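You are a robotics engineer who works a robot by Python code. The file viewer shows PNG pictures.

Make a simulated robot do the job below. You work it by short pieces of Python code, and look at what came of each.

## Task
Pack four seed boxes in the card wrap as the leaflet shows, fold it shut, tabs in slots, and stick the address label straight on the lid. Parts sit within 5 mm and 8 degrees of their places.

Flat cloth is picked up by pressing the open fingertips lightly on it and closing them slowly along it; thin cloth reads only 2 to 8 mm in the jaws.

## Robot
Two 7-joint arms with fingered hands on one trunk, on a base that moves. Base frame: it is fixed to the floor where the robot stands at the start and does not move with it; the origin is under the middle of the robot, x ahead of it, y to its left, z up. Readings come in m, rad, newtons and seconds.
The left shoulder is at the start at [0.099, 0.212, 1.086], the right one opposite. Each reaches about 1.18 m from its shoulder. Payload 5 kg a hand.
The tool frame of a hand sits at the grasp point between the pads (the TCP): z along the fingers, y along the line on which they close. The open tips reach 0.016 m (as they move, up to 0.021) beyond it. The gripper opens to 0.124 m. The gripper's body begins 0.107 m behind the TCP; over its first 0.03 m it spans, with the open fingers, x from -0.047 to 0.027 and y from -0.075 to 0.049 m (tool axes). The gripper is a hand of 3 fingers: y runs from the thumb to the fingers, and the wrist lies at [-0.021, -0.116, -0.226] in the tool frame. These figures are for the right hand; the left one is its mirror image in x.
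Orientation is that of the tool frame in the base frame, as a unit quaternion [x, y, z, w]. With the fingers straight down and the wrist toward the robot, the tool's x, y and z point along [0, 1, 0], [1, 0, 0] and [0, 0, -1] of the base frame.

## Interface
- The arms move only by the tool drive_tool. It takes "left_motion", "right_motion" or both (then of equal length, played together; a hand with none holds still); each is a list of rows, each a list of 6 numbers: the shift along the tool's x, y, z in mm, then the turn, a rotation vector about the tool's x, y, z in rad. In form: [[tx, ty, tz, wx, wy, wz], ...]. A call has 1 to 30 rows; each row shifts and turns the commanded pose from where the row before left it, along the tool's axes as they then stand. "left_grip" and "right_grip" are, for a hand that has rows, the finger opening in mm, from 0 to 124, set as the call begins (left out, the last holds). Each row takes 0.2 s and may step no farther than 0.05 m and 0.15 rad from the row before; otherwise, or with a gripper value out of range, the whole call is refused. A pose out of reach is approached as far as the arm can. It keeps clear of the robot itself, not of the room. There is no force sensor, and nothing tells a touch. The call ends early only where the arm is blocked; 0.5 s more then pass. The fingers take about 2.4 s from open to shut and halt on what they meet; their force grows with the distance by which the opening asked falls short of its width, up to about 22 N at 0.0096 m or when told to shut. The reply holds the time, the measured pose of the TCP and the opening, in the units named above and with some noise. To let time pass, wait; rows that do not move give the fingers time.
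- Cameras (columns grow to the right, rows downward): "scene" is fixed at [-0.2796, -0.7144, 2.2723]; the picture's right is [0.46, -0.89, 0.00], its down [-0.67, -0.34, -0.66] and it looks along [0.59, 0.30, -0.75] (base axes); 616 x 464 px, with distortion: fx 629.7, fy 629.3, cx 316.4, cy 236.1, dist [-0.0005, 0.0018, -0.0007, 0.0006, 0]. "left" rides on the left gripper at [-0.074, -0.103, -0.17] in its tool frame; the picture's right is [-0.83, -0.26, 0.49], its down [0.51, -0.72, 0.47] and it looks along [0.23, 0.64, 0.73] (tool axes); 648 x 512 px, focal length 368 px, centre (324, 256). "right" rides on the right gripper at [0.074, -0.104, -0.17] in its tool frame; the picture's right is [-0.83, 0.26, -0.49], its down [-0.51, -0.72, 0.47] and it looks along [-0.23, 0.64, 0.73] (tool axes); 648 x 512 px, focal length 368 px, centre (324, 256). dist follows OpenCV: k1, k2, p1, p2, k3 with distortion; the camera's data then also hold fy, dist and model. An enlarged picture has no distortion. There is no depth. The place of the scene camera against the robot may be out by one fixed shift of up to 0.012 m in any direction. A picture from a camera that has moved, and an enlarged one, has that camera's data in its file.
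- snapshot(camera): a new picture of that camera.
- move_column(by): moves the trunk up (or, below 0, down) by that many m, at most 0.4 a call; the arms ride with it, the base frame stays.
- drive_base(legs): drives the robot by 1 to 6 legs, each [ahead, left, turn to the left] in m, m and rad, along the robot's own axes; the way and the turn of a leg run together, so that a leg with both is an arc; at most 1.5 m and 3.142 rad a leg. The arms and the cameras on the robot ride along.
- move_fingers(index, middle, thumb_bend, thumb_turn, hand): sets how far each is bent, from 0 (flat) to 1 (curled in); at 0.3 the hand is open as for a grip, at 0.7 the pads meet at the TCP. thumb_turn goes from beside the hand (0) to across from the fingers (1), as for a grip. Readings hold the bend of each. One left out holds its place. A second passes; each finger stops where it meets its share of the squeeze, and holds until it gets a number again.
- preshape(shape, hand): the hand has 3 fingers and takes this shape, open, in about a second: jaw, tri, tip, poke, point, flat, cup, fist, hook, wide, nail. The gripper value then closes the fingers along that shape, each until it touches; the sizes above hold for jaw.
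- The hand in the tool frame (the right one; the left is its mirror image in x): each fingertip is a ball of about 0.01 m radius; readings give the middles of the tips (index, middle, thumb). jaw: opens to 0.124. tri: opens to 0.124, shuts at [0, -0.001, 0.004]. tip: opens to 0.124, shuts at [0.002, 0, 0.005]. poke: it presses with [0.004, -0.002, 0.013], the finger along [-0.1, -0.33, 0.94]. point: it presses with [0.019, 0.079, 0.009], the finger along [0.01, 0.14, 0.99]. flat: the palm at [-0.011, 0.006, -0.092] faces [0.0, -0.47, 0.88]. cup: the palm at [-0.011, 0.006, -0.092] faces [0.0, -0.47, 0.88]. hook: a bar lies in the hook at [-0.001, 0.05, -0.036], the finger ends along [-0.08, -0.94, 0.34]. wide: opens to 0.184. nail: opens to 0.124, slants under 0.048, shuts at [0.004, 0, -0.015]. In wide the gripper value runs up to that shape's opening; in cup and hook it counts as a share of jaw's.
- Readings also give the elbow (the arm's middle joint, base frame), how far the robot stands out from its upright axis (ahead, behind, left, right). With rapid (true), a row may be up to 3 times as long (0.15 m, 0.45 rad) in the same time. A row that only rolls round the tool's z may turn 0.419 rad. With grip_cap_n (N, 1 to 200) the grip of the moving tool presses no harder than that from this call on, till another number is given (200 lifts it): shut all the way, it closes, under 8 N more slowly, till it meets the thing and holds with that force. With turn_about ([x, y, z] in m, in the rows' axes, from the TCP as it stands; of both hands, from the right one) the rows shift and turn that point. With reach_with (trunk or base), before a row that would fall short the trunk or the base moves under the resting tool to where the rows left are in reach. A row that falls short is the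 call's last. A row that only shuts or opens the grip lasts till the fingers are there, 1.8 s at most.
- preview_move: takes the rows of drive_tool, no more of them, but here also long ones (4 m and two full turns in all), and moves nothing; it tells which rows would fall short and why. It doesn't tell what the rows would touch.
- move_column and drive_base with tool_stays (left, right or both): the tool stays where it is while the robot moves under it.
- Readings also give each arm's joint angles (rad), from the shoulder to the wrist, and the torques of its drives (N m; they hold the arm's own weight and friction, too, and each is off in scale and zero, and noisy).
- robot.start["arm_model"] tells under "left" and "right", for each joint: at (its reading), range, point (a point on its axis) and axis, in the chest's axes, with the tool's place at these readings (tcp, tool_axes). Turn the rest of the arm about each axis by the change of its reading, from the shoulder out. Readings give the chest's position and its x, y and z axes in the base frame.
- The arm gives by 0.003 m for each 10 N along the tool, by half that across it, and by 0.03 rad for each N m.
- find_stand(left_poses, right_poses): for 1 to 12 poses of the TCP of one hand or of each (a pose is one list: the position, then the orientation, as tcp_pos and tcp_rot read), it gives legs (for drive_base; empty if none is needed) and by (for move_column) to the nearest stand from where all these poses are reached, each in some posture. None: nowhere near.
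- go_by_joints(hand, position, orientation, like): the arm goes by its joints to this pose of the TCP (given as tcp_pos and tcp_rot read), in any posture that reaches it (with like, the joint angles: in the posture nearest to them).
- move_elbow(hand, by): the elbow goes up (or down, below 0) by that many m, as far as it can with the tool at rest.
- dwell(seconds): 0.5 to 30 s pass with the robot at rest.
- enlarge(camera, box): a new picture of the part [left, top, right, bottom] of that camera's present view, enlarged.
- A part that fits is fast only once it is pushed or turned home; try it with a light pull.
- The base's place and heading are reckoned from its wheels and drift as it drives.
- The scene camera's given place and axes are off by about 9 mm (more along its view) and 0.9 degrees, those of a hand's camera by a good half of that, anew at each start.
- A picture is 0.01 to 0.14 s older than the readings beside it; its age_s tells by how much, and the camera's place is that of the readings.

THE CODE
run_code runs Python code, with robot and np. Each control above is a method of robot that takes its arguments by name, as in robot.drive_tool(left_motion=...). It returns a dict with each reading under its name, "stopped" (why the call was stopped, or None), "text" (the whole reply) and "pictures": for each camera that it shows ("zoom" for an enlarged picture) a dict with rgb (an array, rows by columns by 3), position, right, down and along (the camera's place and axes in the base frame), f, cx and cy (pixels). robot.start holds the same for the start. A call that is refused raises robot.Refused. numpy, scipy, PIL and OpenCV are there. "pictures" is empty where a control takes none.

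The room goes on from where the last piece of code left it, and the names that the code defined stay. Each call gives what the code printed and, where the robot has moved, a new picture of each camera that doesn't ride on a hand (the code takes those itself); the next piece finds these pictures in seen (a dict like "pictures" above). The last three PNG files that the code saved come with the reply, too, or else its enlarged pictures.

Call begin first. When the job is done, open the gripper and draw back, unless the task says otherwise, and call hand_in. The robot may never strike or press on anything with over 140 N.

Request:
begin()

```text
The code runs in /workdir/runs/start0.
time: 0.0
left_tcp_pos: [0.7156, -0.0043, 1.2039]
left_tcp_rot: [0.707, 0.707, 0.0, 0.0]
left_gripper_width: 0.1236
left_shape: jaw
left_bend: [0.3, 0.3, 0.3, 0.97]
left_fingertips: [[-0.0092, 0.0711, 0.0038], [0.0166, 0.0711, 0.0044], [0.0006, -0.072, 0.0023]]
left_joint angles: [2.342, 0.4, -0.967, 1.773, 1.154, -2.011, 1.136]
left_joint torques: [54.74, 1.71, 21.9, 1.94, -1.25, 0.86, 0.39]
left_elbow: [0.5435, 0.3716, 1.1691]
right_tcp_pos: [0.4319, -0.4858, 1.1789]
right_tcp_rot: [0.707, 0.707, -0.001, 0.0]
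right_gripper_width: 0.1238
right_shape: jaw
right_bend: [0.3, 0.3, 0.3, 0.97]
right_fingertips: [[0.0084, 0.0701, 0.004], [-0.0151, 0.0712, 0.0053], [0.0001, -0.0722, 0.0025]]
right_joint angles: [0.374, 1.454, 1.257, 2.192, 1.719, -1.895, 0.541]
right_joint torques: [9.02, 32.8, 9.35, -5.84, -0.17, 1.33, 0.25]
right_elbow: [0.1051, -0.6909, 1.0622]
trunk travel left (down, up): [-0.275, 0.288]
robot x, y, heading: [0.0031, 0.0032, -0.004]
stands out: [0.811, 0.297, 0.459, 0.771]
chest position: [0.0824, 0.0, 1.0982]
chest axes: [[0.8074, 0.0, -0.59], [0.0, 1.0, 0.0], [0.59, 0.0, 0.8074]]
at 0 s; pictures: scene
```

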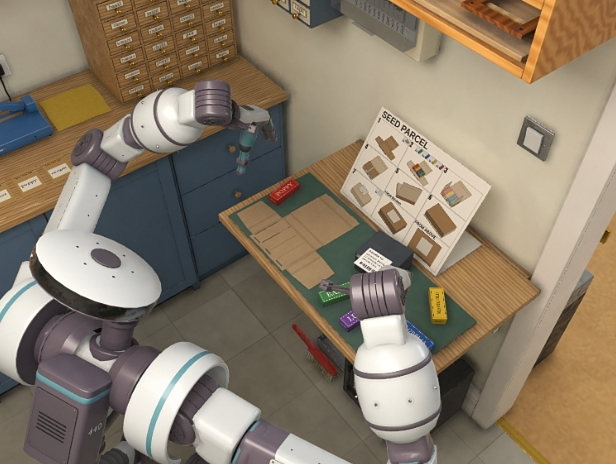

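```python
from PIL import Image
import json
def save(p,name):
    Image.fromarray(np.asarray(p['rgb']).astype(np.uint8)).save(name)
r=robot.enlarge(camera='scene',box=[335,100,505,280]); save(r['pictures']['zoom'],'a.png')
print(r['text'])
r=robot.enlarge(camera='scene',box=[215,160,385,300]); save(r['pictures']['zoom'],'b.png')
r=robot.enlarge(camera='scene',box=[300,230,480,370]); save(r['pictures']['zoom'],'c.png')
print(robot.start.keys())
print(robot.start['arm_model'])
print({k:(v if k!='rgb' else v.shape) for k,v in r['pictures']['zoom'].items()})
```

```text
2.57 times; it has an f, cx and cy of its own
dict_keys(['stopped', 'text', 'time', 'left_tcp_pos', 'left_tcp_rot', 'left_gripper_width', 'left_shape', 'left_bend', 'left_fingertips', 'left_joint angles', 'left_joint torques', 'left_elbow', 'right_tcp_pos', 'right_tcp_rot', 'right_gripper_width', 'right_shape', 'right_bend', 'right_fingertips', 'right_joint angles', 'right_joint torques', 'right_elbow', 'trunk travel left (down, up)', 'robot x, y, heading', 'stands out', 'chest position', 'chest axes', 'pictures', 'arm_model'])
{'left': {'at': [2.34223, 0.40038, -0.96639, 1.77325, 1.15296, -2.0101, 1.13603], 'range': [[-1.15192, 2.96706], [-0.40143, 2.56563], [-2.56563, 2.56563], [0.03491, 2.51327], [-2.86234, 2.86234], [-2.00713, 2.00713], [-3.00197, 3.00197]], 'point': [[0.02, 0.1279, 0.0], [0.02, 0.2117, 0.0], [0.1147, 0.2677, 0.0921], [0.3298, 0.3709, 0.3298], [0.3101, 0.2632, 0.4261], [0.2213, 0.0168, 0.5729], [0.2739, 0.0168, 0.5569]], 'axis': [[0.0, -1.0, 0.0], [-0.6972, 0.0, 0.7169], [-0.6602, -0.3897, -0.6421], [0.7325, -0.5234, -0.4354], [0.2957, 0.8207, -0.4889], [-0.2632, -0.422, -0.8675], [-0.9569, -0.0003, 0.2905]], 'slides': [False, False, False, False, False, False, False], 'tcp': [0.4477, -0.0045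, 0.459], 'tool_axes': [[-0.0005, 1.0, -0.0007], [0.8078, 0.0009, 0.5894], [0.5894, -0.0003, -0.8078]]}, 'right': {'at': [0.37263, 1.45351, 1.25594, 2.19283, 1.71863, -1.89543, 0.5414], 'range': [[-1.15192, 2.96706], [-0.40143, 2.56563], [-2.56563, 2.56563], [0.03491, 2.51327], [-2.86234, 2.86234], [-2.00713, 2.00713], [-3.00197, 3.00197]], 'point': [[0.02, -0.128, 0.0], [0.02, -0.2117, 0.0], [0.0261, -0.3543, -0.0156], [0.0384, -0.6908, -0.0165], [0.0286, -0.6531, 0.124], [0.0076, -0.5065, 0.3852], [0.0602, -0.5065, 0.3693]], 'axis': [[0.0, -1.0, 0.0], [-0.9313, 0.0, -0.3641], [0.0426, -0.9931, -0.1089], [-0.9976, -0.0362, -0.0598], [-0.0699, 0.4884, 0.8698], [0.1493, -0.857, 0.4932], [0.9571, 0.0, -0.2897]], 'slides': [False, False, False, False, False, False, False], 'tcp': [0.2341, -0.4852, 0.2715], 'tool_axes': [[0.0, 1.0, 0.0], [0.8074, 0.0, 0.59], [0.59, 0.0, -0.8074]]}}
{'position': array([-0.2796, -0.7144,  2.2723]), 'right': array([ 0.4592, -0.8883,  0.    ]), 'down': array([-0.6653, -0.3439, -0.6627]), 'along': array([ 0.5887,  0.3043, -0.7489]), 'f': 2075.0, 'cx': 65.4, 'cy': 20.1, 'age_s': 0.041, 'rgb': (462, 616, 3)}
at 0 s; pictures: a.png, b.png, c.png
```

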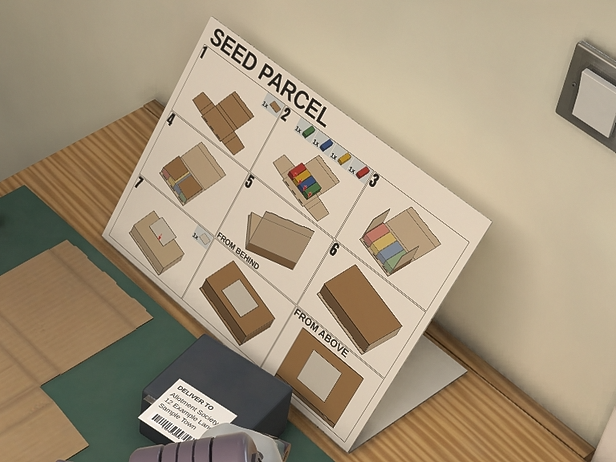

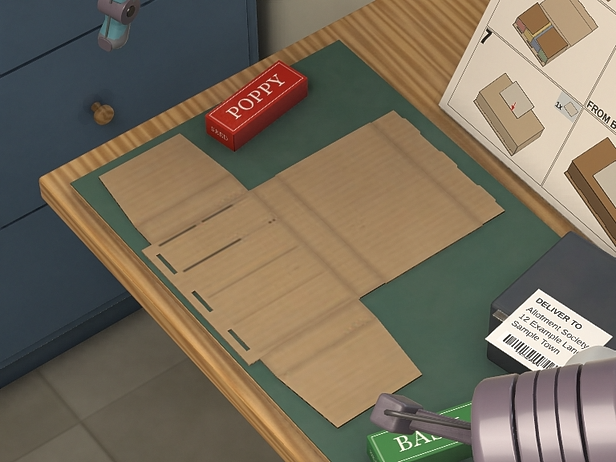

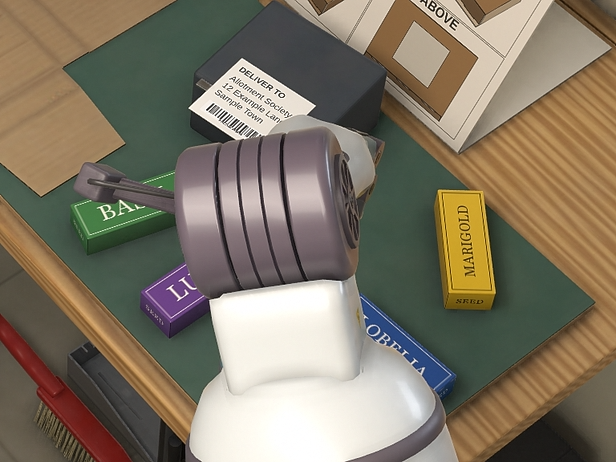

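```python
r=robot.snapshot(camera='left'); save(r['pictures']['left'],'a.png')
print({k:(v if k!='rgb' else v.shape) for k,v in r['pictures']['left'].items()})
r=robot.snapshot(camera='right'); save(r['pictures']['right'],'b.png')
print({k:(v if k!='rgb' else v.shape) for k,v in r['pictures']['right'].items()})
r=robot.enlarge(camera='scene',box=[355,120,460,200]); save(r['pictures']['zoom'],'c.png')
```

```text
{'position': array([ 0.6117, -0.08  ,  1.3743]), 'right': array([-0.2612, -0.8306, -0.4918]), 'down': array([-0.7221,  0.5062, -0.4714]), 'along': array([ 0.6406,  0.232 , -0.7321]), 'f': 368.0, 'cx': 324.0, 'cy': 256.0, 'age_s': 0.022, 'rgb': (512, 648, 3)}
{'position': array([ 0.3276, -0.4106,  1.3487]), 'right': array([ 0.2602, -0.8295,  0.4942]), 'down': array([-0.7203, -0.5076, -0.4728]), 'along': array([ 0.643 , -0.233 , -0.7295]), 'f': 368.0, 'cx': 324.0, 'cy': 256.0, 'age_s': 0.028, 'rgb': (512, 648, 3)}
at 0 s; pictures: a.png, b.png, c.png
```

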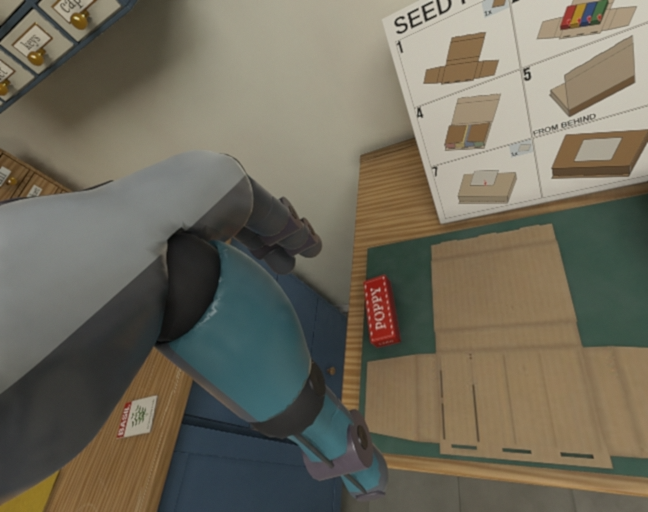

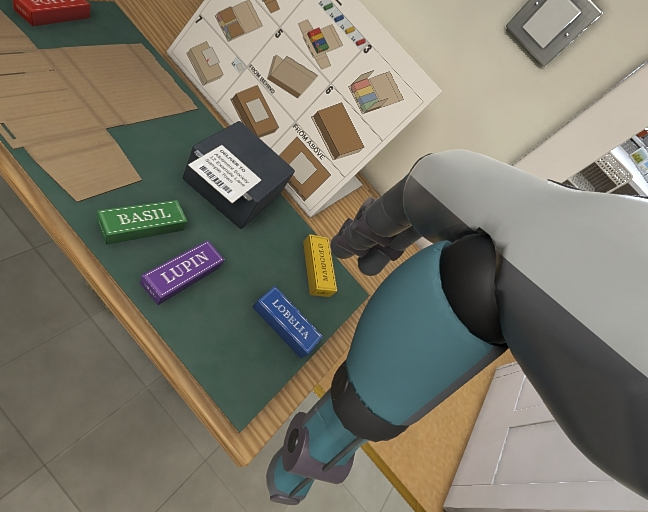

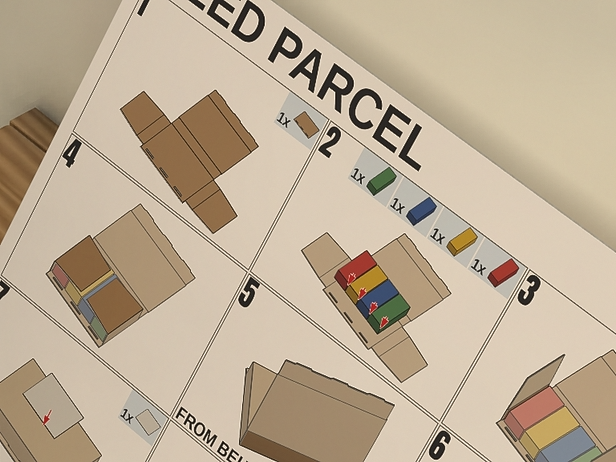

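```python
r=robot.enlarge(camera='right',box=[255,0,445,140]); save(r['pictures']['zoom'],'a.png')
r=robot.enlarge(camera='left',box=[400,0,648,220]); save(r['pictures']['zoom'],'b.png')
r=robot.enlarge(camera='left',box=[350,210,648,490]); save(r['pictures']['zoom'],'c.png')
```

```text
at 0 s; pictures: a.png, b.png, c.png
```

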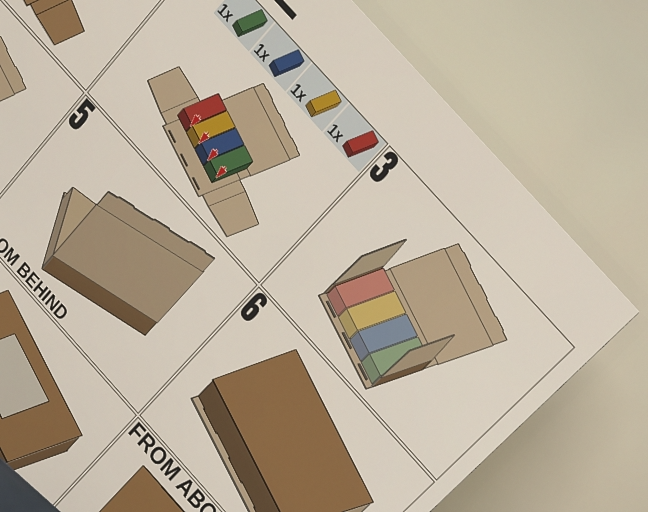

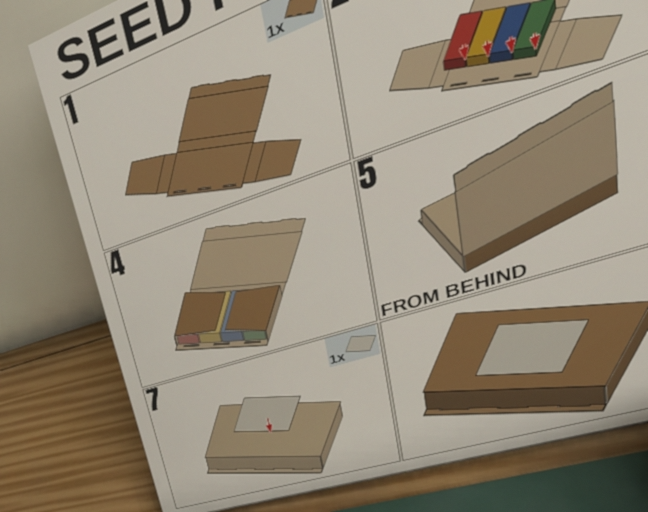

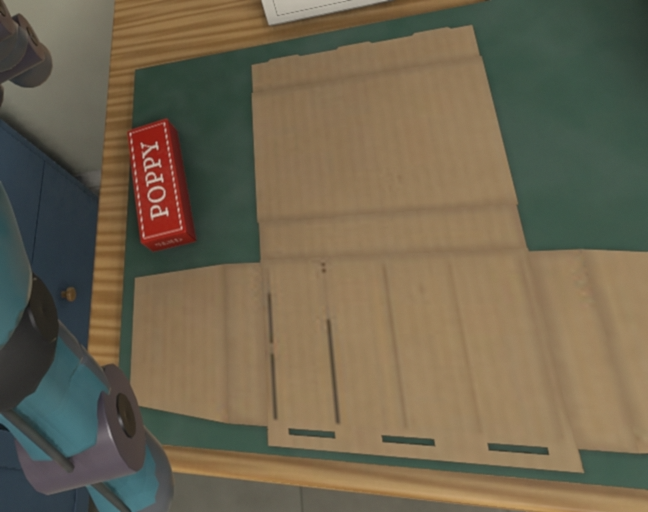

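```python
import cv2
from scipy.spatial.transform import Rotation as Rot
np.set_printoptions(precision=4,suppress=True,linewidth=160)
def ray(p,u,v):
    fy=p.get('fy',p['f'])
    d=np.array(p['along'])+(u-p['cx'])/p['f']*np.array(p['right'])+(v-p['cy'])/fy*np.array(p['down'])
    return np.array(p['position']),d/np.linalg.norm(d)
def onz(p,u,v,z):
    o,d=ray(p,u,v); return o+d*(z-o[2])/d[2]
def tri(*obs):
    A=np.zeros((3,3));b=np.zeros(3)
    rs=[ray(*o) for o in obs]
    for o,d in rs:
        M=np.eye(3)-np.outer(d,d);A+=M;b+=M@o
    x=np.linalg.solve(A,b)
    return x,[round(float(np.linalg.norm(np.cross(x-o,d)))*1000,1) for o,d in rs]
def proj(p,X):
    X=np.atleast_2d(X)-np.array(p['position'])
    z=X@np.array(p['along'])
    return np.stack([p['cx']+p['f']*(X@np.array(p['right']))/z,p['cy']+p.get('fy',p['f'])*(X@np.array(p['down']))/z],1)
def snap(c): return robot.snapshot(camera=c)['pictures'][c]
def zoom(c,box): return robot.enlarge(camera=c,box=[int(b) for b in box])['pictures']['zoom']
def ortho(p,z,x0,x1,y0,y1,res=0.001,grid=0.05):
    # top view: up = +x, left = +y
    xs=np.arange(x1,x0,-res); ys=np.arange(y1,y0,-res)
    Y,X=np.meshgrid(ys,xs)
    P=np.stack([X.ravel(),Y.ravel(),np.full(X.size,z)],1)
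    uv=proj(p,P).astype(np.float32)
    im=cv2.remap(np.asarray(p['rgb']).astype(np.uint8),uv[:,0].reshape(X.shape),uv[:,1].reshape(X.shape),cv2.INTER_CUBIC)
    im=np.ascontiguousarray(im)
    if grid:
        for x in np.arange(np.ceil(x0/grid)*grid,x1,grid):
            r=int(round((x1-x)/res)); cv2.line(im,(0,r),(8,r),(255,255,0),1); cv2.putText(im,'%.3f'%x,(10,r+4),0,0.35,(255,255,0),1)
            for y in np.arange(np.ceil(y0/grid)*grid,y1,grid):
                c=int(round((y1-y)/res)); cv2.drawMarker(im,(c,r),(0,255,255),cv2.MARKER_CROSS,5,1)
        for y in np.arange(np.ceil(y0/grid)*grid,y1,grid):
            c=int(round((y1-y)/res)); cv2.putText(im,'%.3f'%y,(c-18,12),0,0.35,(255,255,0),1)
    return im
def sv(im,name): Image.fromarray(im).save(name)
L0=snap('left');R0=snap('right');S0=snap('scene')
zl=zoom('left',[350,210,648,490]); zs=zoom('scene',[215,160,385,300]); zr=zoom('right',[0,0,260,230]); save(zr,'a.png')
print(tri((zl,472,26),(zs,504,211),(R0,197,108)))
print(tri((zl,528,251),(zs,360,298),(R0,106,127)))
print(tri((zl,252,65),(zs,393,111)))
print(tri((zl,582,472),(zs,249,365)))
print(tri((zl,135,278),(zs,179,134)))
```

```text
(array([ 0.8888, -0.2431,  0.886 ]), [10.4, 18.2, 8.0])
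(array([ 0.7317, -0.1766,  0.8958]), [10.2, 18.1, 9.2])
(array([ 0.951 , -0.0995,  0.8988]), [14.9, 14.9])
(array([ 0.6247, -0.1298,  0.915 ]), [10.3, 10.3])
(array([0.7993, 0.0383, 0.9548]), [10.1, 10.1])
at 0 s; pictures: a.png
```

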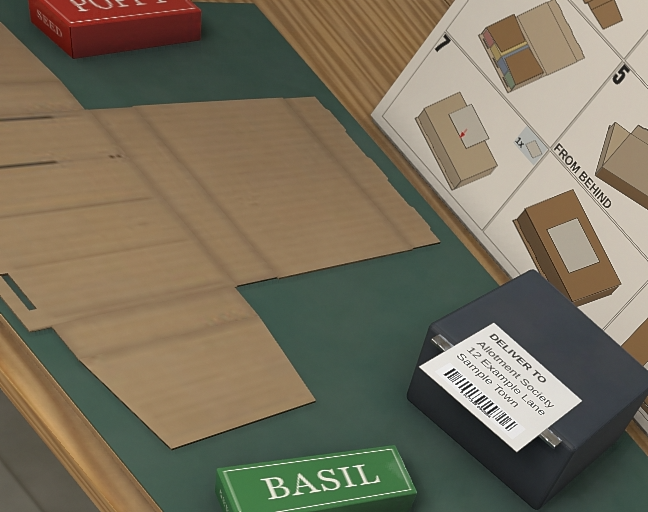

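```python
print(tri((zl,472,26),(zr,439,242)))
print(tri((zl,528,251),(zr,237,286)))
print(tri((zl,252,65),(zr,317,97)))
print(tri((zl,582,472),(zr,29,331)))
print(tri((zl,261,262),(zr,82,109)))
sv(ortho(L0,0.88,0.45,1.1,-0.5,0.2,0.001),'a.png')
sv(ortho(R0,0.88,0.35,1.05,-0.85,-0.05,0.001),'b.png')
```

```text
(array([ 0.8804, -0.2419,  0.8812]), [0.7, 0.7])
(array([ 0.7276, -0.1742,  0.8823]), [1.7, 1.7])
(array([ 0.9492, -0.0954,  0.879 ]), [1.7, 1.7])
(array([ 0.6195, -0.1253,  0.8822]), [0.9, 0.9])
(array([ 0.793 , -0.0251,  0.881 ]), [0.1, 0.1])
at 0 s; pictures: a.png, b.png
```

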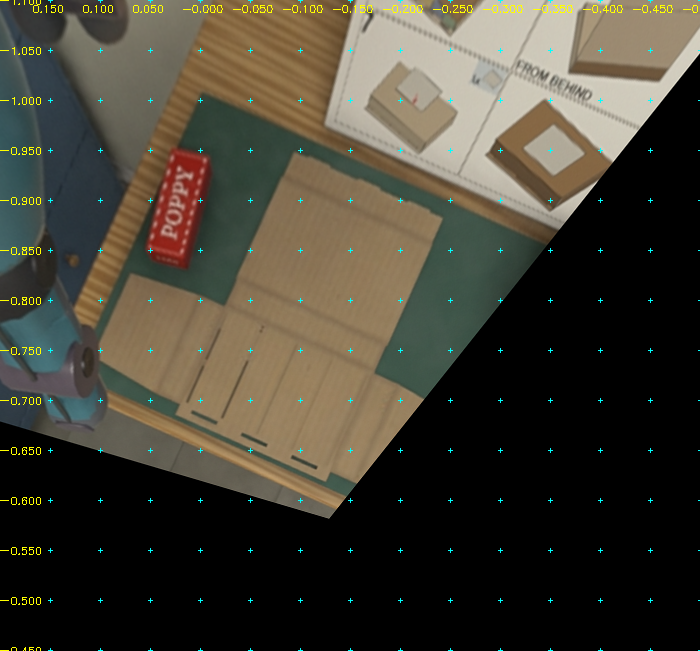

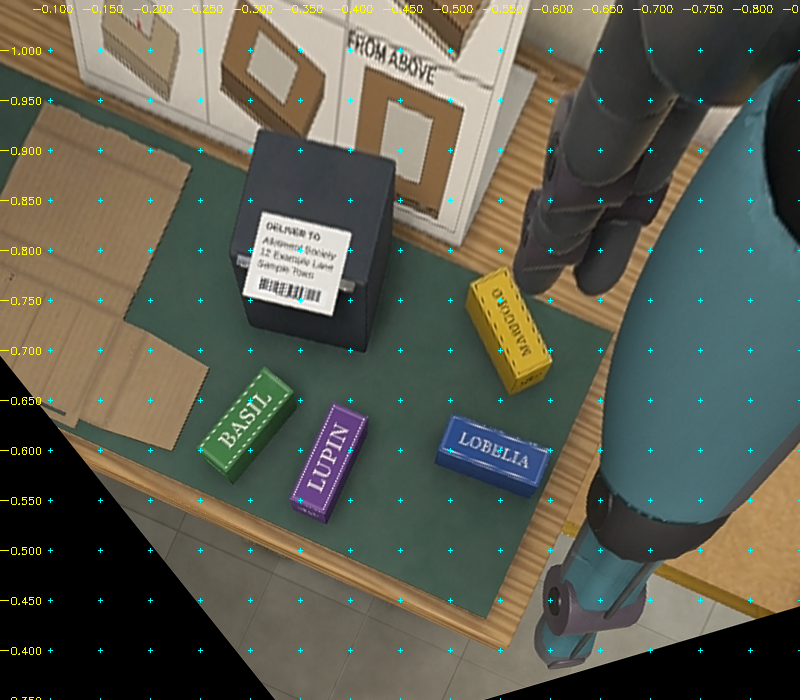

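```python
th=np.radians(-24.3)
U=np.array([np.cos(th),np.sin(th),0]);V=np.array([-np.sin(th),np.cos(th),0]);Z=np.array([0,0,1.])
RT=np.stack([U,V,Z],1)
def toT(p): return RT.T@np.asarray(p)
for n,(u,v,z) in dict(cab1=(0,228,0.9),cab2=(287,95,0.9),t1=(220,214,0.88),t2=(362,139,0.88),t3=(541,291,0.88),t4=(438,373,0.88),floor1=(200,278,0),floor2=(60,350,0),door=(480,425,0)).items():
    print(n,toT(onz(S0,u,v,z)))
print(toT(tri((L0,383,17),(S0,382,107))[0]), toT(tri((R0,441,91),(S0,492,187))[0]))
z=zoom('scene',[200,0,616,200]);save(z,'a.png')
z=zoom('scene',[0,150,400,464]);save(z,'b.png')
```

```text
cab1 [0.0824 0.7889 0.9   ]
cab2 [1.134  0.7888 0.9   ]
t1 [0.6294 0.4527 0.88  ]
t2 [1.2015 0.4509 0.88  ]
t3 [ 1.1617 -0.3399  0.88  ]
t4 [ 0.7588 -0.3421  0.88  ]
floor1 [0.7138 0.9394 0.    ]
floor2 [0.0599 0.9757 0.    ]
door [ 1.1791 -0.3296  0.    ]
[1.1318 0.2996 1.1256] [ 1.1362 -0.1214  1.1235]
at 0 s; pictures: a.png, b.png
```

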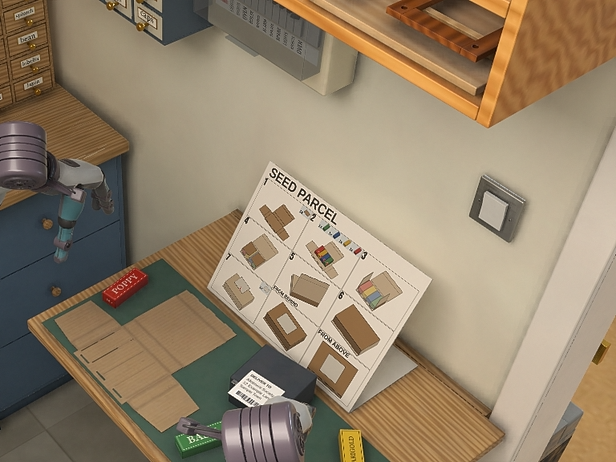

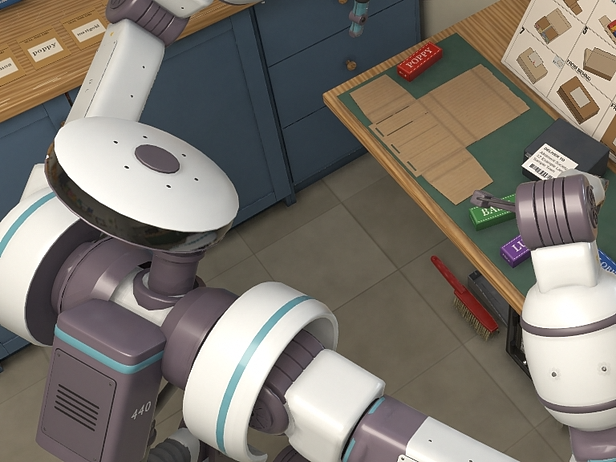

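```python
def onplane(p,u,v,n,c):
    o,d=ray(p,u,v); return o+d*(c-o@n)/(d@n)
for uu in (0.8,0.9,1.0,1.2):
    print(uu,[toT(onplane(S0,a,b,U,uu)) for a,b in [(529,83),(390,0),(615,45),(420,62),(535,138)]])
r=robot.drive_base(legs=[[0,0,-0.42],[-0.02,0.16,0]])
print(r['text'])
```

```text
0.8 [array([ 0.8   , -0.3295,  1.7057]), array([ 0.8   , -0.0165,  1.7104]), array([ 0.8   , -0.4339,  1.8215]), array([ 0.8   , -0.1065,  1.629 ]), array([ 0.8   , -0.3679,  1.6225])]
0.9 [array([ 0.9   , -0.2721,  1.6312]), array([0.9   , 0.082 , 1.6365]), array([ 0.9   , -0.3902,  1.7622]), array([ 0.9   , -0.0198,  1.5445]), array([ 0.9   , -0.3156,  1.5371])]
1.0 [array([ 1.    , -0.2147,  1.5567]), array([1.    , 0.1805, 1.5627]), array([ 1.    , -0.3466,  1.703 ]), array([1.    , 0.0669, 1.4599]), array([ 1.    , -0.2632,  1.4517])]
1.2 [array([ 1.2   , -0.0999,  1.4078]), array([1.2   , 0.3776, 1.4149]), array([ 1.2   , -0.2592,  1.5845]), array([1.2   , 0.2403, 1.2908]), array([ 1.2   , -0.1586,  1.2809])]
time: 3.7
left_tcp_pos: [0.6998, -0.1264, 1.2048]
left_tcp_rot: [0.835, 0.551, -0.001, -0.001]
left_gripper_width: 0.1236
left_shape: jaw
left_bend: [0.3, 0.3, 0.3, 0.97]
left_fingertips: [[-0.0092, 0.0711, 0.0038], [0.0166, 0.0711, 0.0044], [0.0006, -0.072, 0.0023]]
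left_joint angles: [2.342, 0.4, -0.967, 1.773, 1.154, -2.011, 1.136]
left_joint torques: [54.75, -0.01, 22.27, 1.5, -1.22, 0.95, 0.47]
left_elbow: [0.6876, 0.2881, 1.1687]
right_tcp_pos: [0.2511, -0.4573, 1.1807]
right_tcp_rot: [0.835, 0.551, 0.001, 0.0]
right_gripper_width: 0.1236
right_shape: jaw
right_bend: [0.3, 0.3, 0.3, 0.97]
right_fingertips: [[0.0084, 0.0701, 0.004], [-0.0151, 0.0712, 0.0053], [0.0001, -0.0722, 0.0025]]
right_joint angles: [0.374, 1.454, 1.257, 2.192, 1.719, -1.895, 0.541]
right_joint torques: [9.18, 32.71, 9.37, -5.93, -0.19, 1.3, 0.29]
right_elbow: [-0.128, -0.5173, 1.0632]
trunk travel left (down, up): [-0.275, 0.288]
robot x, y, heading: [0.0454, 0.161, -0.399]
stands out: [0.811, 0.297, 0.46, 0.771]
chest position: [0.1197, 0.1251, 1.0987]
chest axes: [[0.7424, -0.3174, -0.5901], [0.3929, 0.9196, -0.0004], [0.5427, -0.2316, 0.8074]]
at 4 s; pictures: scene
```

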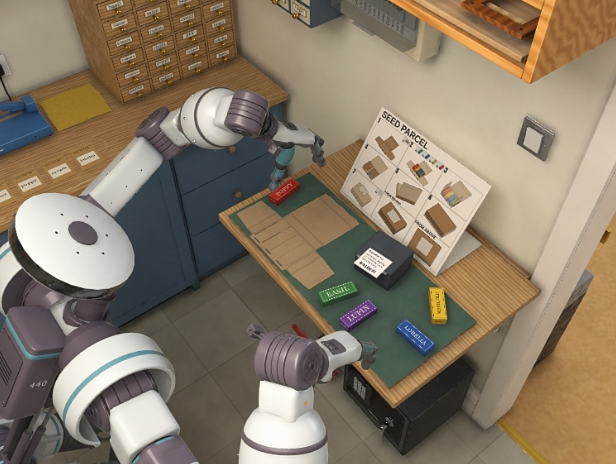

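```python
last={'r':r}
def upd(r):
    last['r']=r
    if r.get('stopped'): print('STOPPED:',r['stopped'])
    return r
def pose(h,r=None):
    r=r or last['r']
    return RT.T@np.array(r[h+'_tcp_pos']), RT.T@Rot.from_quat(r[h+'_tcp_rot']).as_matrix()
def picT(p):
    q=dict(p)
    for k in ('position','right','down','along'): q[k]=RT.T@np.array(p[k])
    return q
RD=np.array([[0,1,0],[1,0,0],[0,0,-1.]]).T
def Rz(d): return Rot.from_euler('z',d,degrees=True).as_matrix()
def Ry(d): return Rot.from_euler('y',d,degrees=True).as_matrix()
def Rx(d): return Rot.from_euler('x',d,degrees=True).as_matrix()
for i in range(4):
    r=robot.snapshot(camera='left'); print(r.keys() if i==0 else '', r['pictures']['left']['position'],r['pictures']['left']['along'])
for i in range(4):
    r=upd(robot.dwell(seconds=0.5)); print(r['left_tcp_pos'],r['left_tcp_rot'],r['right_tcp_pos'],r['right_tcp_rot'])
print(r['pictures'].keys())
print(pose('left'),pose('right'))
print(robot.preview_move(left_motion=[[0,0,200,0,0,0]])['text'])
```

```text
dict_keys(['stopped', 'text', 'taken', 'pictures']) [ 0.5763 -0.1536  1.3734] [ 0.6801 -0.0374 -0.7322]
 [ 0.5763 -0.1536  1.3734] [ 0.6801 -0.0374 -0.7322]
 [ 0.5763 -0.1536  1.3734] [ 0.6801 -0.0374 -0.7322]
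 [ 0.5763 -0.1536  1.3734] [ 0.6801 -0.0374 -0.7322]
[0.6996, -0.1266, 1.2048] [0.835, 0.551, -0.001, 0.0] [0.2509, -0.4575, 1.1806] [0.835, 0.551, 0.001, 0.0]
[0.6995, -0.1267, 1.2049] [0.835, 0.551, -0.001, 0.0] [0.2509, -0.4576, 1.1805] [0.835, 0.551, 0.001, 0.0]
[0.6995, -0.1268, 1.2049] [0.835, 0.551, -0.001, 0.0] [0.2508, -0.4576, 1.1805] [0.835, 0.551, 0.001, 0.0]
[0.6995, -0.1268, 1.2049] [0.835, 0.551, -0.001, 0.0] [0.2508, -0.4576, 1.1805] [0.835, 0.551, 0.001, 0.0]
dict_keys([])
(array([0.6897, 0.1723, 1.2049]), array([[-0.0199,  0.9998, -0.0011],
       [ 0.9998,  0.0199, -0.0017],
       [-0.0017, -0.0011, -1.    ]])) (array([ 0.4169, -0.3139,  1.1805]), array([[-0.0199,  0.9998,  0.0011],
       [ 0.9998,  0.0199,  0.0017],
       [ 0.0017,  0.0011, -1.    ]]))
every row is in reach
left fingertips at the last pose, as now bent (base frame): [[0.762, -0.163, 1.0], [0.772, -0.14, 0.999], [0.634, -0.099, 1.003]]
at 6 s; pictures: scene
```

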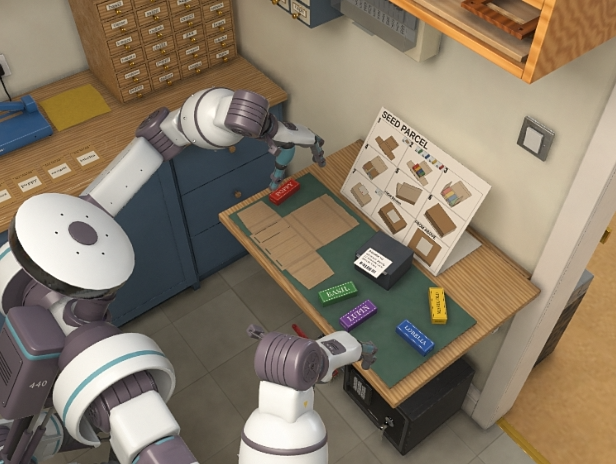

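```python
from scipy.spatial.transform import Slerp
cmd={h:pose(h) for h in ('left','right')}
def resync(h=None):
    for k in ([h] if h else ['left','right']): cmd[k]=pose(k)
def nsteps(p0,R0,p1,R1,step,astep):
    a=Rot.from_matrix(R0.T@R1).magnitude()
    return max(1,int(np.ceil(max(np.linalg.norm(p1-p0)/step,a/astep)-1e-9)))
def interp(p0,R0,p1,R1,n):
    rv=Rot.from_matrix(R0.T@R1).as_rotvec()
    return [(p0+(p1-p0)*(i/n),R0@Rot.from_rotvec(rv*i/n).as_matrix()) for i in range(1,n+1)]
def torows(p,R,poses):
    rows=[]
    for p1,R1 in poses:
        rows.append([float(x) for x in list(R.T@(p1-p)*1000)+list(Rot.from_matrix(R.T@R1).as_rotvec())]); p,R=p1,R1
    return rows
def expand(h,wps,step,astep):
    p,R=cmd[h]; out=[]
    for p1,R1 in wps:
        p1=np.array(p1,float); R1=R if R1 is None else R1
        out+=interp(p,R,p1,R1,nsteps(p,R,p1,R1,step,astep)); p,R=p1,R1
    return out
def err(h):
    p,R=pose(h); return (p-cmd[h][0])*1000, np.degrees(Rot.from_matrix(R@cmd[h][1].T).as_rotvec())
def play(paths,grips=None,quiet=False,**kw):
    n=max(len(v) for v in paths.values())
    paths={h:list(v)+[v[-1]]*(n-len(v)) for h,v in paths.items()}
    for i in range(0,n,30):
        a=dict(kw)
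        for h,v in paths.items():
            a[h+'_motion']=torows(*cmd[h],v[i:i+30])
            if grips and grips.get(h) is not None and i==0: a[h+'_grip']=float(grips[h])
        r=upd(robot.drive_tool(**a))
        for h,v in paths.items(): cmd[h]=v[i:i+30][-1]
        if r.get('stopped'):
            print(r['text'][:400])
            for h in paths: print(h,'err',*err(h)); resync(h)
            raise RuntimeError('stopped')
    if not quiet:
        for h in paths: print(h,'at',pose(h)[0],'err',np.round(err(h)[0],1),np.round(err(h)[1],1),'w',r[h+'_gripper_width'])
    return r
def go(h,p,R=None,grip=None,step=0.03,astep=0.1,**kw):
    return play({h:expand(h,[(p,R)],step,astep)},{h:grip},**kw)
def path(h,wps,grip=None,step=0.03,astep=0.1,**kw):
    return play({h:expand(h,wps,step,astep)},{h:grip},**kw)
def rel(h,d,**kw): return go(h,cmd[h][0]+np.array(d,float),**kw)
def grip(h,w,n=1,**kw): return play({h:[cmd[h]]*n},{h:w},**kw)
def prev(h,wps):
    poses=[];R=cmd[h][1]
    for p1,R1 in wps:
        R=R if R1 is None else R1; poses.append((np.array(p1,float),R))
    return robot.preview_move(**{h+'_motion':torows(*cmd[h],poses)})['text']
def joints(h): print(h,last['r'][h+'_joint angles'],'elbow',toT(last['r'][h+'_elbow']))
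r=upd(robot.move_column(by=0.18,tool_stays='both')); print(r['text'])
print(err('left'),err('right'))
```

```text
time: 9.3
left_tcp_pos: [0.7007, -0.1266, 1.204]
left_tcp_rot: [0.835, 0.551, -0.001, -0.001]
left_gripper_width: 0.1236
left_shape: jaw
left_bend: [0.3, 0.3, 0.3, 0.97]
left_fingertips: [[-0.0092, 0.0711, 0.0038], [0.0166, 0.0711, 0.0044], [0.0006, -0.072, 0.0023]]
left_joint angles: [1.957, 0.497, -1.136, 1.908, 1.009, -1.801, 1.208]
left_joint torques: [55.4, -0.38, 25.88, 3.46, -1.19, 0.93, 0.32]
left_elbow: [0.6711, 0.3399, 1.254]
right_tcp_pos: [0.2509, -0.4585, 1.1791]
right_tcp_rot: [0.835, 0.551, 0.001, 0.0]
right_gripper_width: 0.1236
right_shape: jaw
right_bend: [0.3, 0.3, 0.3, 0.97]
right_fingertips: [[0.0084, 0.0701, 0.004], [-0.0151, 0.0712, 0.0053], [0.0001, -0.0722, 0.0025]]
right_joint angles: [0.141, 1.154, 1.005, 2.375, 1.417, -1.756, 0.443]
right_joint torques: [8.96, 31.3, 11.03, -2.01, -0.01, 1.34, 0.26]
right_elbow: [-0.1825, -0.4627, 1.0995]
trunk travel left (down, up): [-0.455, 0.108]
robot x, y, heading: [0.0454, 0.1611, -0.399]
stands out: [0.811, 0.26, 0.498, 0.748]
chest position: [0.0885, 0.1388, 1.2702]
chest axes: [[0.832, -0.3556, -0.4259], [0.393, 0.9196, 0.0], [0.3916, -0.1673, 0.9048]]
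(array([ 1.0114,  0.6761, -0.9   ]), array([ 0.0612,  0.0968, -0.0001])) (array([ 0.4615, -0.7791, -1.4   ]), array([0., 0., 0.]))
at 9 s; pictures: scene
```

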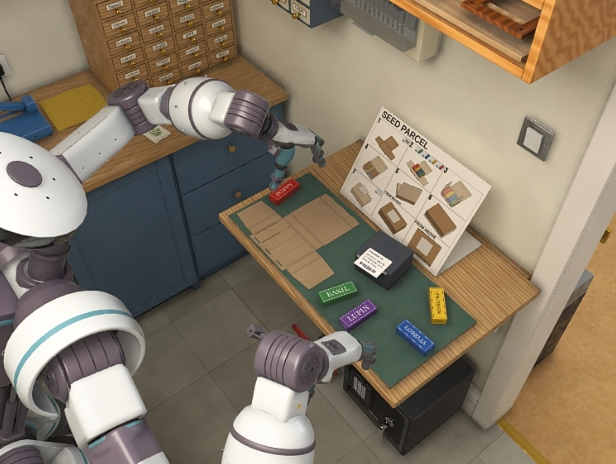

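```python
resync()
shots={'left':[],'right':[]}
def rawshot(h,keep=True):
    r=upd(robot.dwell(seconds=0.5))
    p=picT(snap(h)); p['tp'],p['tR']=pose(h); p['hand']=h
    if keep: shots[h].append(p)
    return p
go('left',[0.62,0.30,1.05],RD); joints('left')
p=rawshot('left'); save(p,'a.png')
go('left',[0.72,0.33,1.05],Ry(20)@RD); joints('left')
p=rawshot('left'); save(p,'b.png')
go('left',[0.66,0.30,1.02],Rz(-25)@RD); joints('left')
p=rawshot('left'); save(p,'c.png')
```

```text
left at [0.6203 0.2996 1.0517] err [ 0.3 -0.4  1.7] [ 0.1 -0.2  0.2] w 0.1238
left [1.702, 0.866, -1.176, 2.234, 0.881, -1.607, 1.215] elbow [0.3551 0.7221 1.1706]
left at [0.7231 0.3306 1.0493] err [ 3.1  0.6 -0.7] [-0.   0.3  0. ] w 0.1238
left [1.777, 0.717, -1.161, 1.721, 1.196, -1.663, 0.885] elbow [0.4058 0.6744 1.1858]
left at [0.6593 0.2985 1.0199] err [-0.7 -1.5 -0.1] [-0.1 -0.1  0.2] w 0.1238
left [1.62, 0.899, -1.14, 2.089, 1.018, -1.279, 0.682] elbow [0.3348 0.7341 1.1563]
at 16 s; pictures: scene, a.png, b.png, c.png
```

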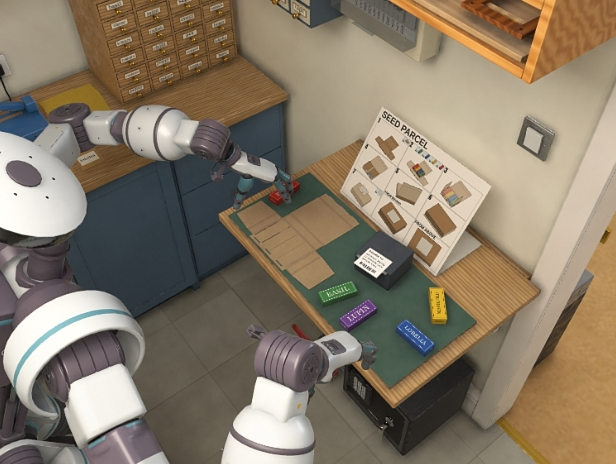

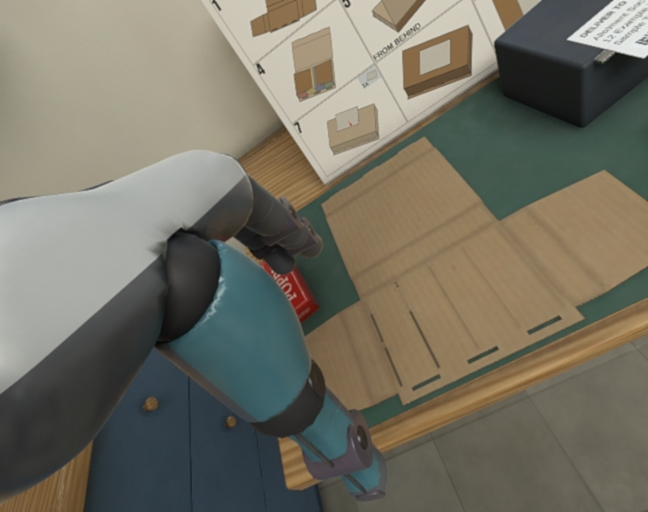

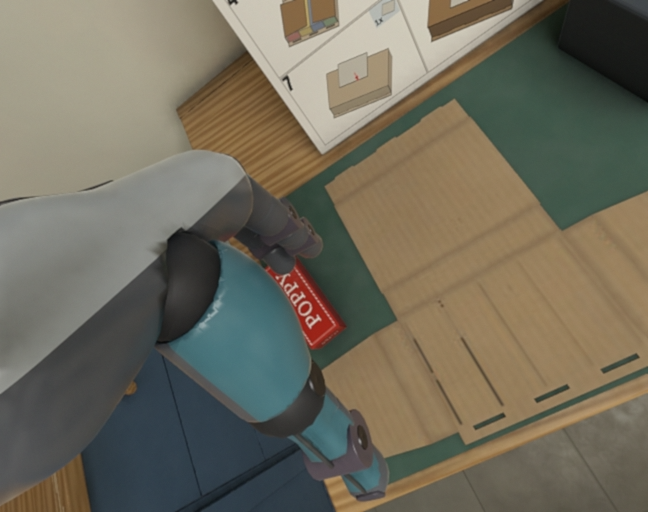

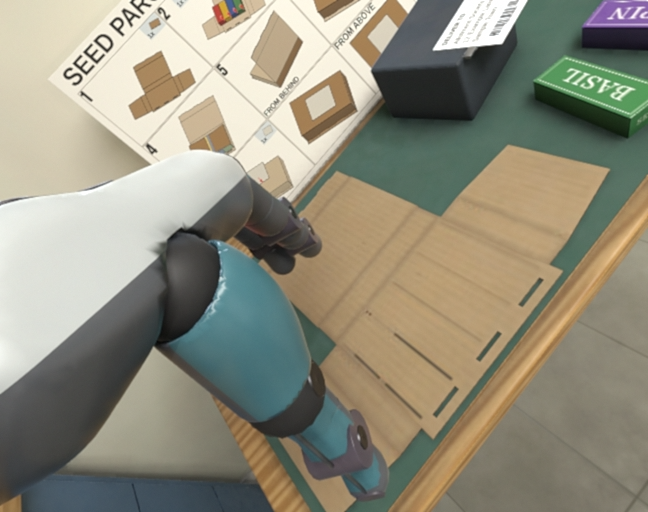

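```python
go('left',[0.70,0.20,1.04],Rz(25)@Ry(10)@RD); joints('left')
p=rawshot('left'); save(p,'a.png')
go('left',[0.72,0.40,1.10],Rz(15)@Ry(10)@RD); joints('left')
p=rawshot('left'); save(p,'b.png')
go('left',[0.72,0.40,1.04],Rz(-50)@RD); joints('left')
p=rawshot('left'); save(p,'c.png')
go('left',[0.66,0.46,1.12],Rz(-20)@RD); joints('left')
p=rawshot('left')
```

```text
left at [0.7012 0.1981 1.0409] err [ 1.2 -1.9  0.9] [ 0.1 -0.1  0.1] w 0.1238
left [1.805, 0.506, -1.271, 1.834, 0.958, -1.845, 1.58] elbow [0.4617 0.5884 1.184 ]
left at [0.72   0.3985 1.0989] err [ 0.  -1.5 -1.1] [-0.  -0.2  0.1] w 0.1238
left [1.88, 0.871, -1.23, 1.855, 1.115, -1.639, 1.141] elbow [0.3619 0.7258 1.2294]
left at [0.7216 0.4001 1.0403] err [1.6 0.1 0.3] [-0.1 -0.1 -0.1] w 0.1238
left [1.714, 0.988, -1.173, 1.773, 1.543, -1.108, -0.168] elbow [0.3121 0.7631 1.1931]
left at [0.6592 0.4613 1.122 ] err [-0.8  1.3  2. ] [-0.1 -0.2  0.5] w 0.1238
left [1.803, 1.178, -1.138, 2.037, 1.309, -1.244, 0.494] elbow [0.2383 0.8093 1.2358]
at 27 s; pictures: scene, a.png, b.png, c.png
```

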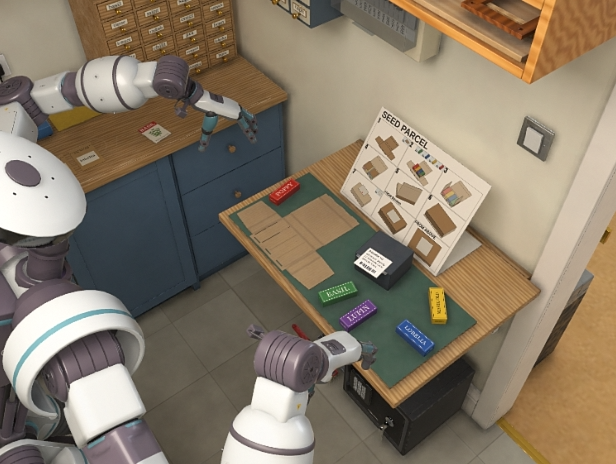

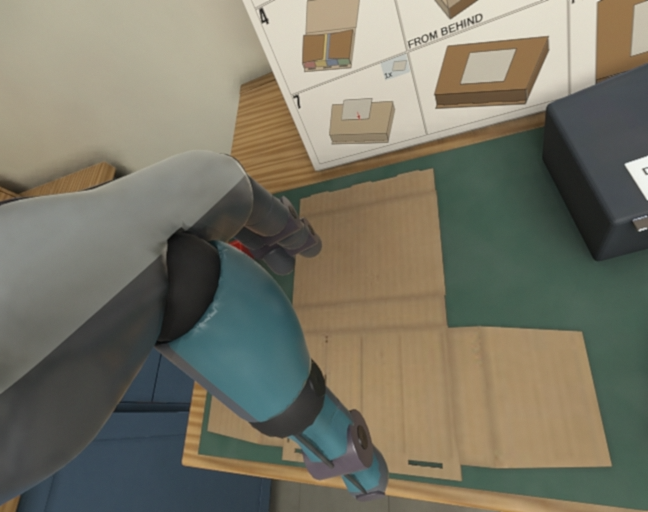

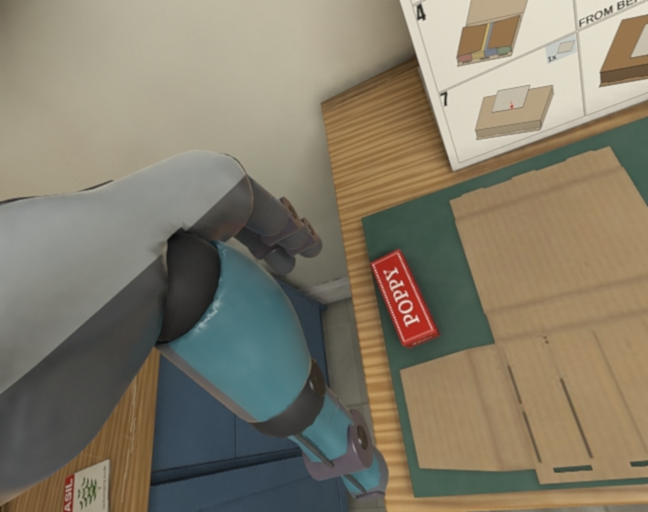

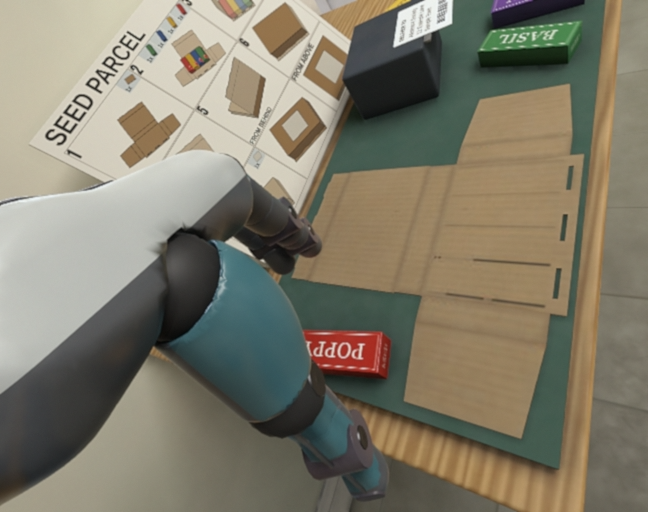

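```python
go('right',[0.60,-0.22,1.12],RD); joints('right')
p=rawshot('right'); save(p,'a.png')
go('right',[0.66,-0.05,1.06],Rz(20)@RD); joints('right')
p=rawshot('right'); save(p,'b.png')
go('right',[0.70,0.10,1.05],Ry(15)@RD); joints('right')
p=rawshot('right'); save(p,'c.png')
```

```text
right at [ 0.5976 -0.2169  1.1201] err [-2.4  3.1  0.1] [-0.2  0.3  0.1] w 0.1237
right [0.0, 1.773, 0.546, 2.197, 1.302, -1.087, 0.864] elbow [ 0.134  -0.5121  1.3518]
right at [ 0.66   -0.0504  1.0599] err [-0.  -0.4 -0.1] [-0.2 -0.2 -0.2] w 0.1237
right [-0.377, 2.185, 0.684, 2.11, 1.274, -0.696, 0.929] elbow [ 0.2859 -0.421   1.4484]
right at [0.6998 0.0979 1.0491] err [-0.2 -2.1 -0.9] [-0.1 -0.3  0.1] w 0.1237
right [-0.719, 2.519, 1.114, 1.845, 1.461, -1.145, 1.26] elbow [ 0.4297 -0.2907  1.4131]
at 34 s; pictures: scene, a.png, b.png, c.png
```

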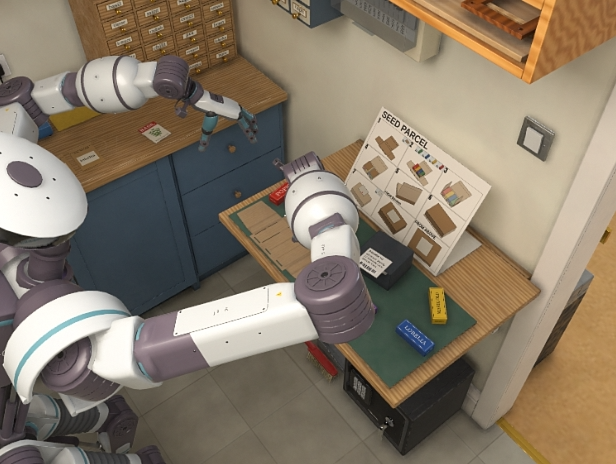

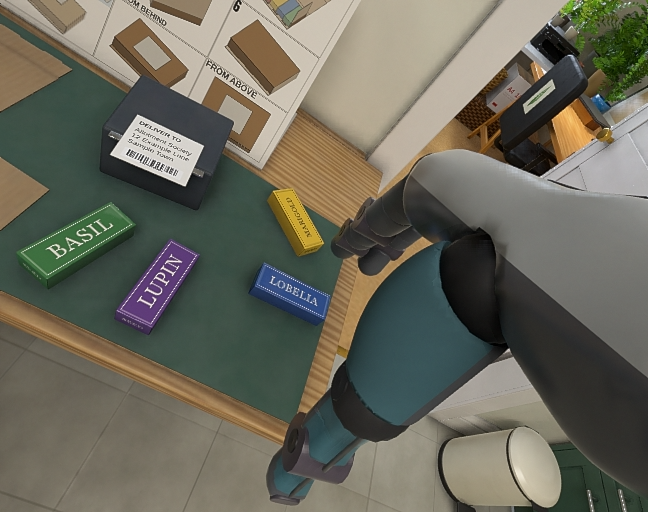

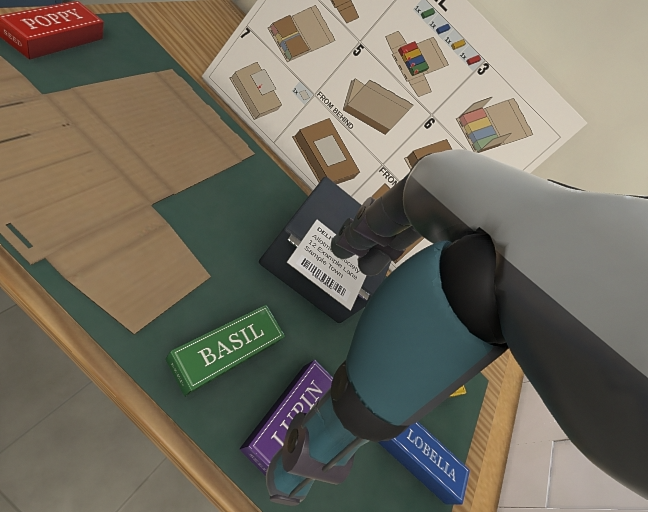

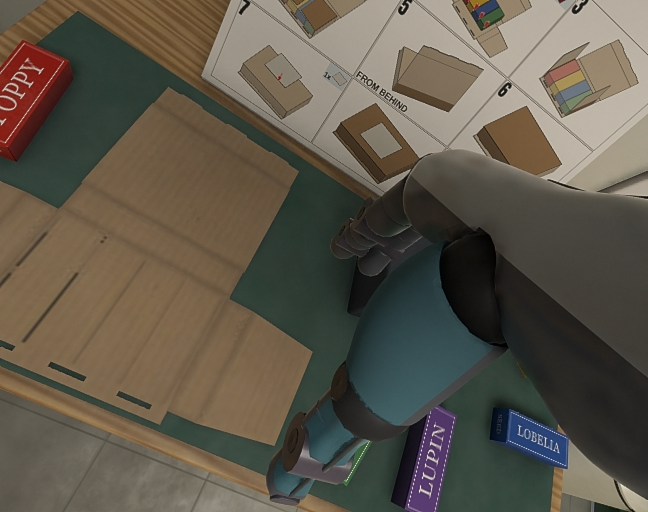

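```python
r=upd(robot.move_elbow(hand='right',by=-0.18)); joints('right'); print(err('right'))
go('right',[0.68,0.16,1.04],Rz(-20)@RD); joints('right')
p=rawshot('right'); save(p,'a.png')
go('right',[0.70,0.06,1.02],Rz(50)@RD); joints('right')
p=rawshot('right'); save(p,'b.png')
go('right',[0.62,-0.08,1.06],Rz(-20)@RD); joints('right')
p=rawshot('right'); save(p,'c.png')
go('right',[0.74,-0.26,1.06],Rz(10)@Ry(10)@RD); joints('right')
p=rawshot('right')
```

```text
right [-1.152, 2.457, 1.667, 1.838, 1.227, -1.506, 1.171] elbow [ 0.4442 -0.3124  1.2567]
(array([ 1.2664, -0.9427, -0.6   ]), array([-0.0831,  0.1166,  0.0871]))
right at [0.6841 0.1465 1.04  ] err [  4.1 -13.5   0. ] [0.6 2.9 4.1] w 0.1237
right [-1.093, 2.557, 1.543, 1.962, 1.007, -1.62, 1.663] elbow [ 0.4699 -0.2736  1.2777]
right at [0.7087 0.0493 1.0195] err [  8.7 -10.7  -0.5] [0.6 3.  3.9] w 0.1237
right [-0.904, 2.274, 1.22, 1.813, 1.744, -0.747, -0.03] elbow [ 0.3818 -0.3821  1.333 ]
right at [ 0.64   -0.0959  1.0623] err [ 20.  -15.9   2.3] [0.4 2.9 4. ] w 0.1237
right [-0.658, 2.072, 1.073, 2.175, 1.112, -1.297, 1.475] elbow [ 0.2918 -0.4481  1.367 ]
right at [ 0.7734 -0.265   1.0547] err [33.4 -5.  -5.3] [0.5 3.  4. ] w 0.1237
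right [-0.75, 2.075, 1.096, 1.504, 1.709, -1.031, 0.182] elbow [ 0.3003 -0.4457  1.3458]
at 49 s; pictures: scene, a.png, b.png, c.png
```

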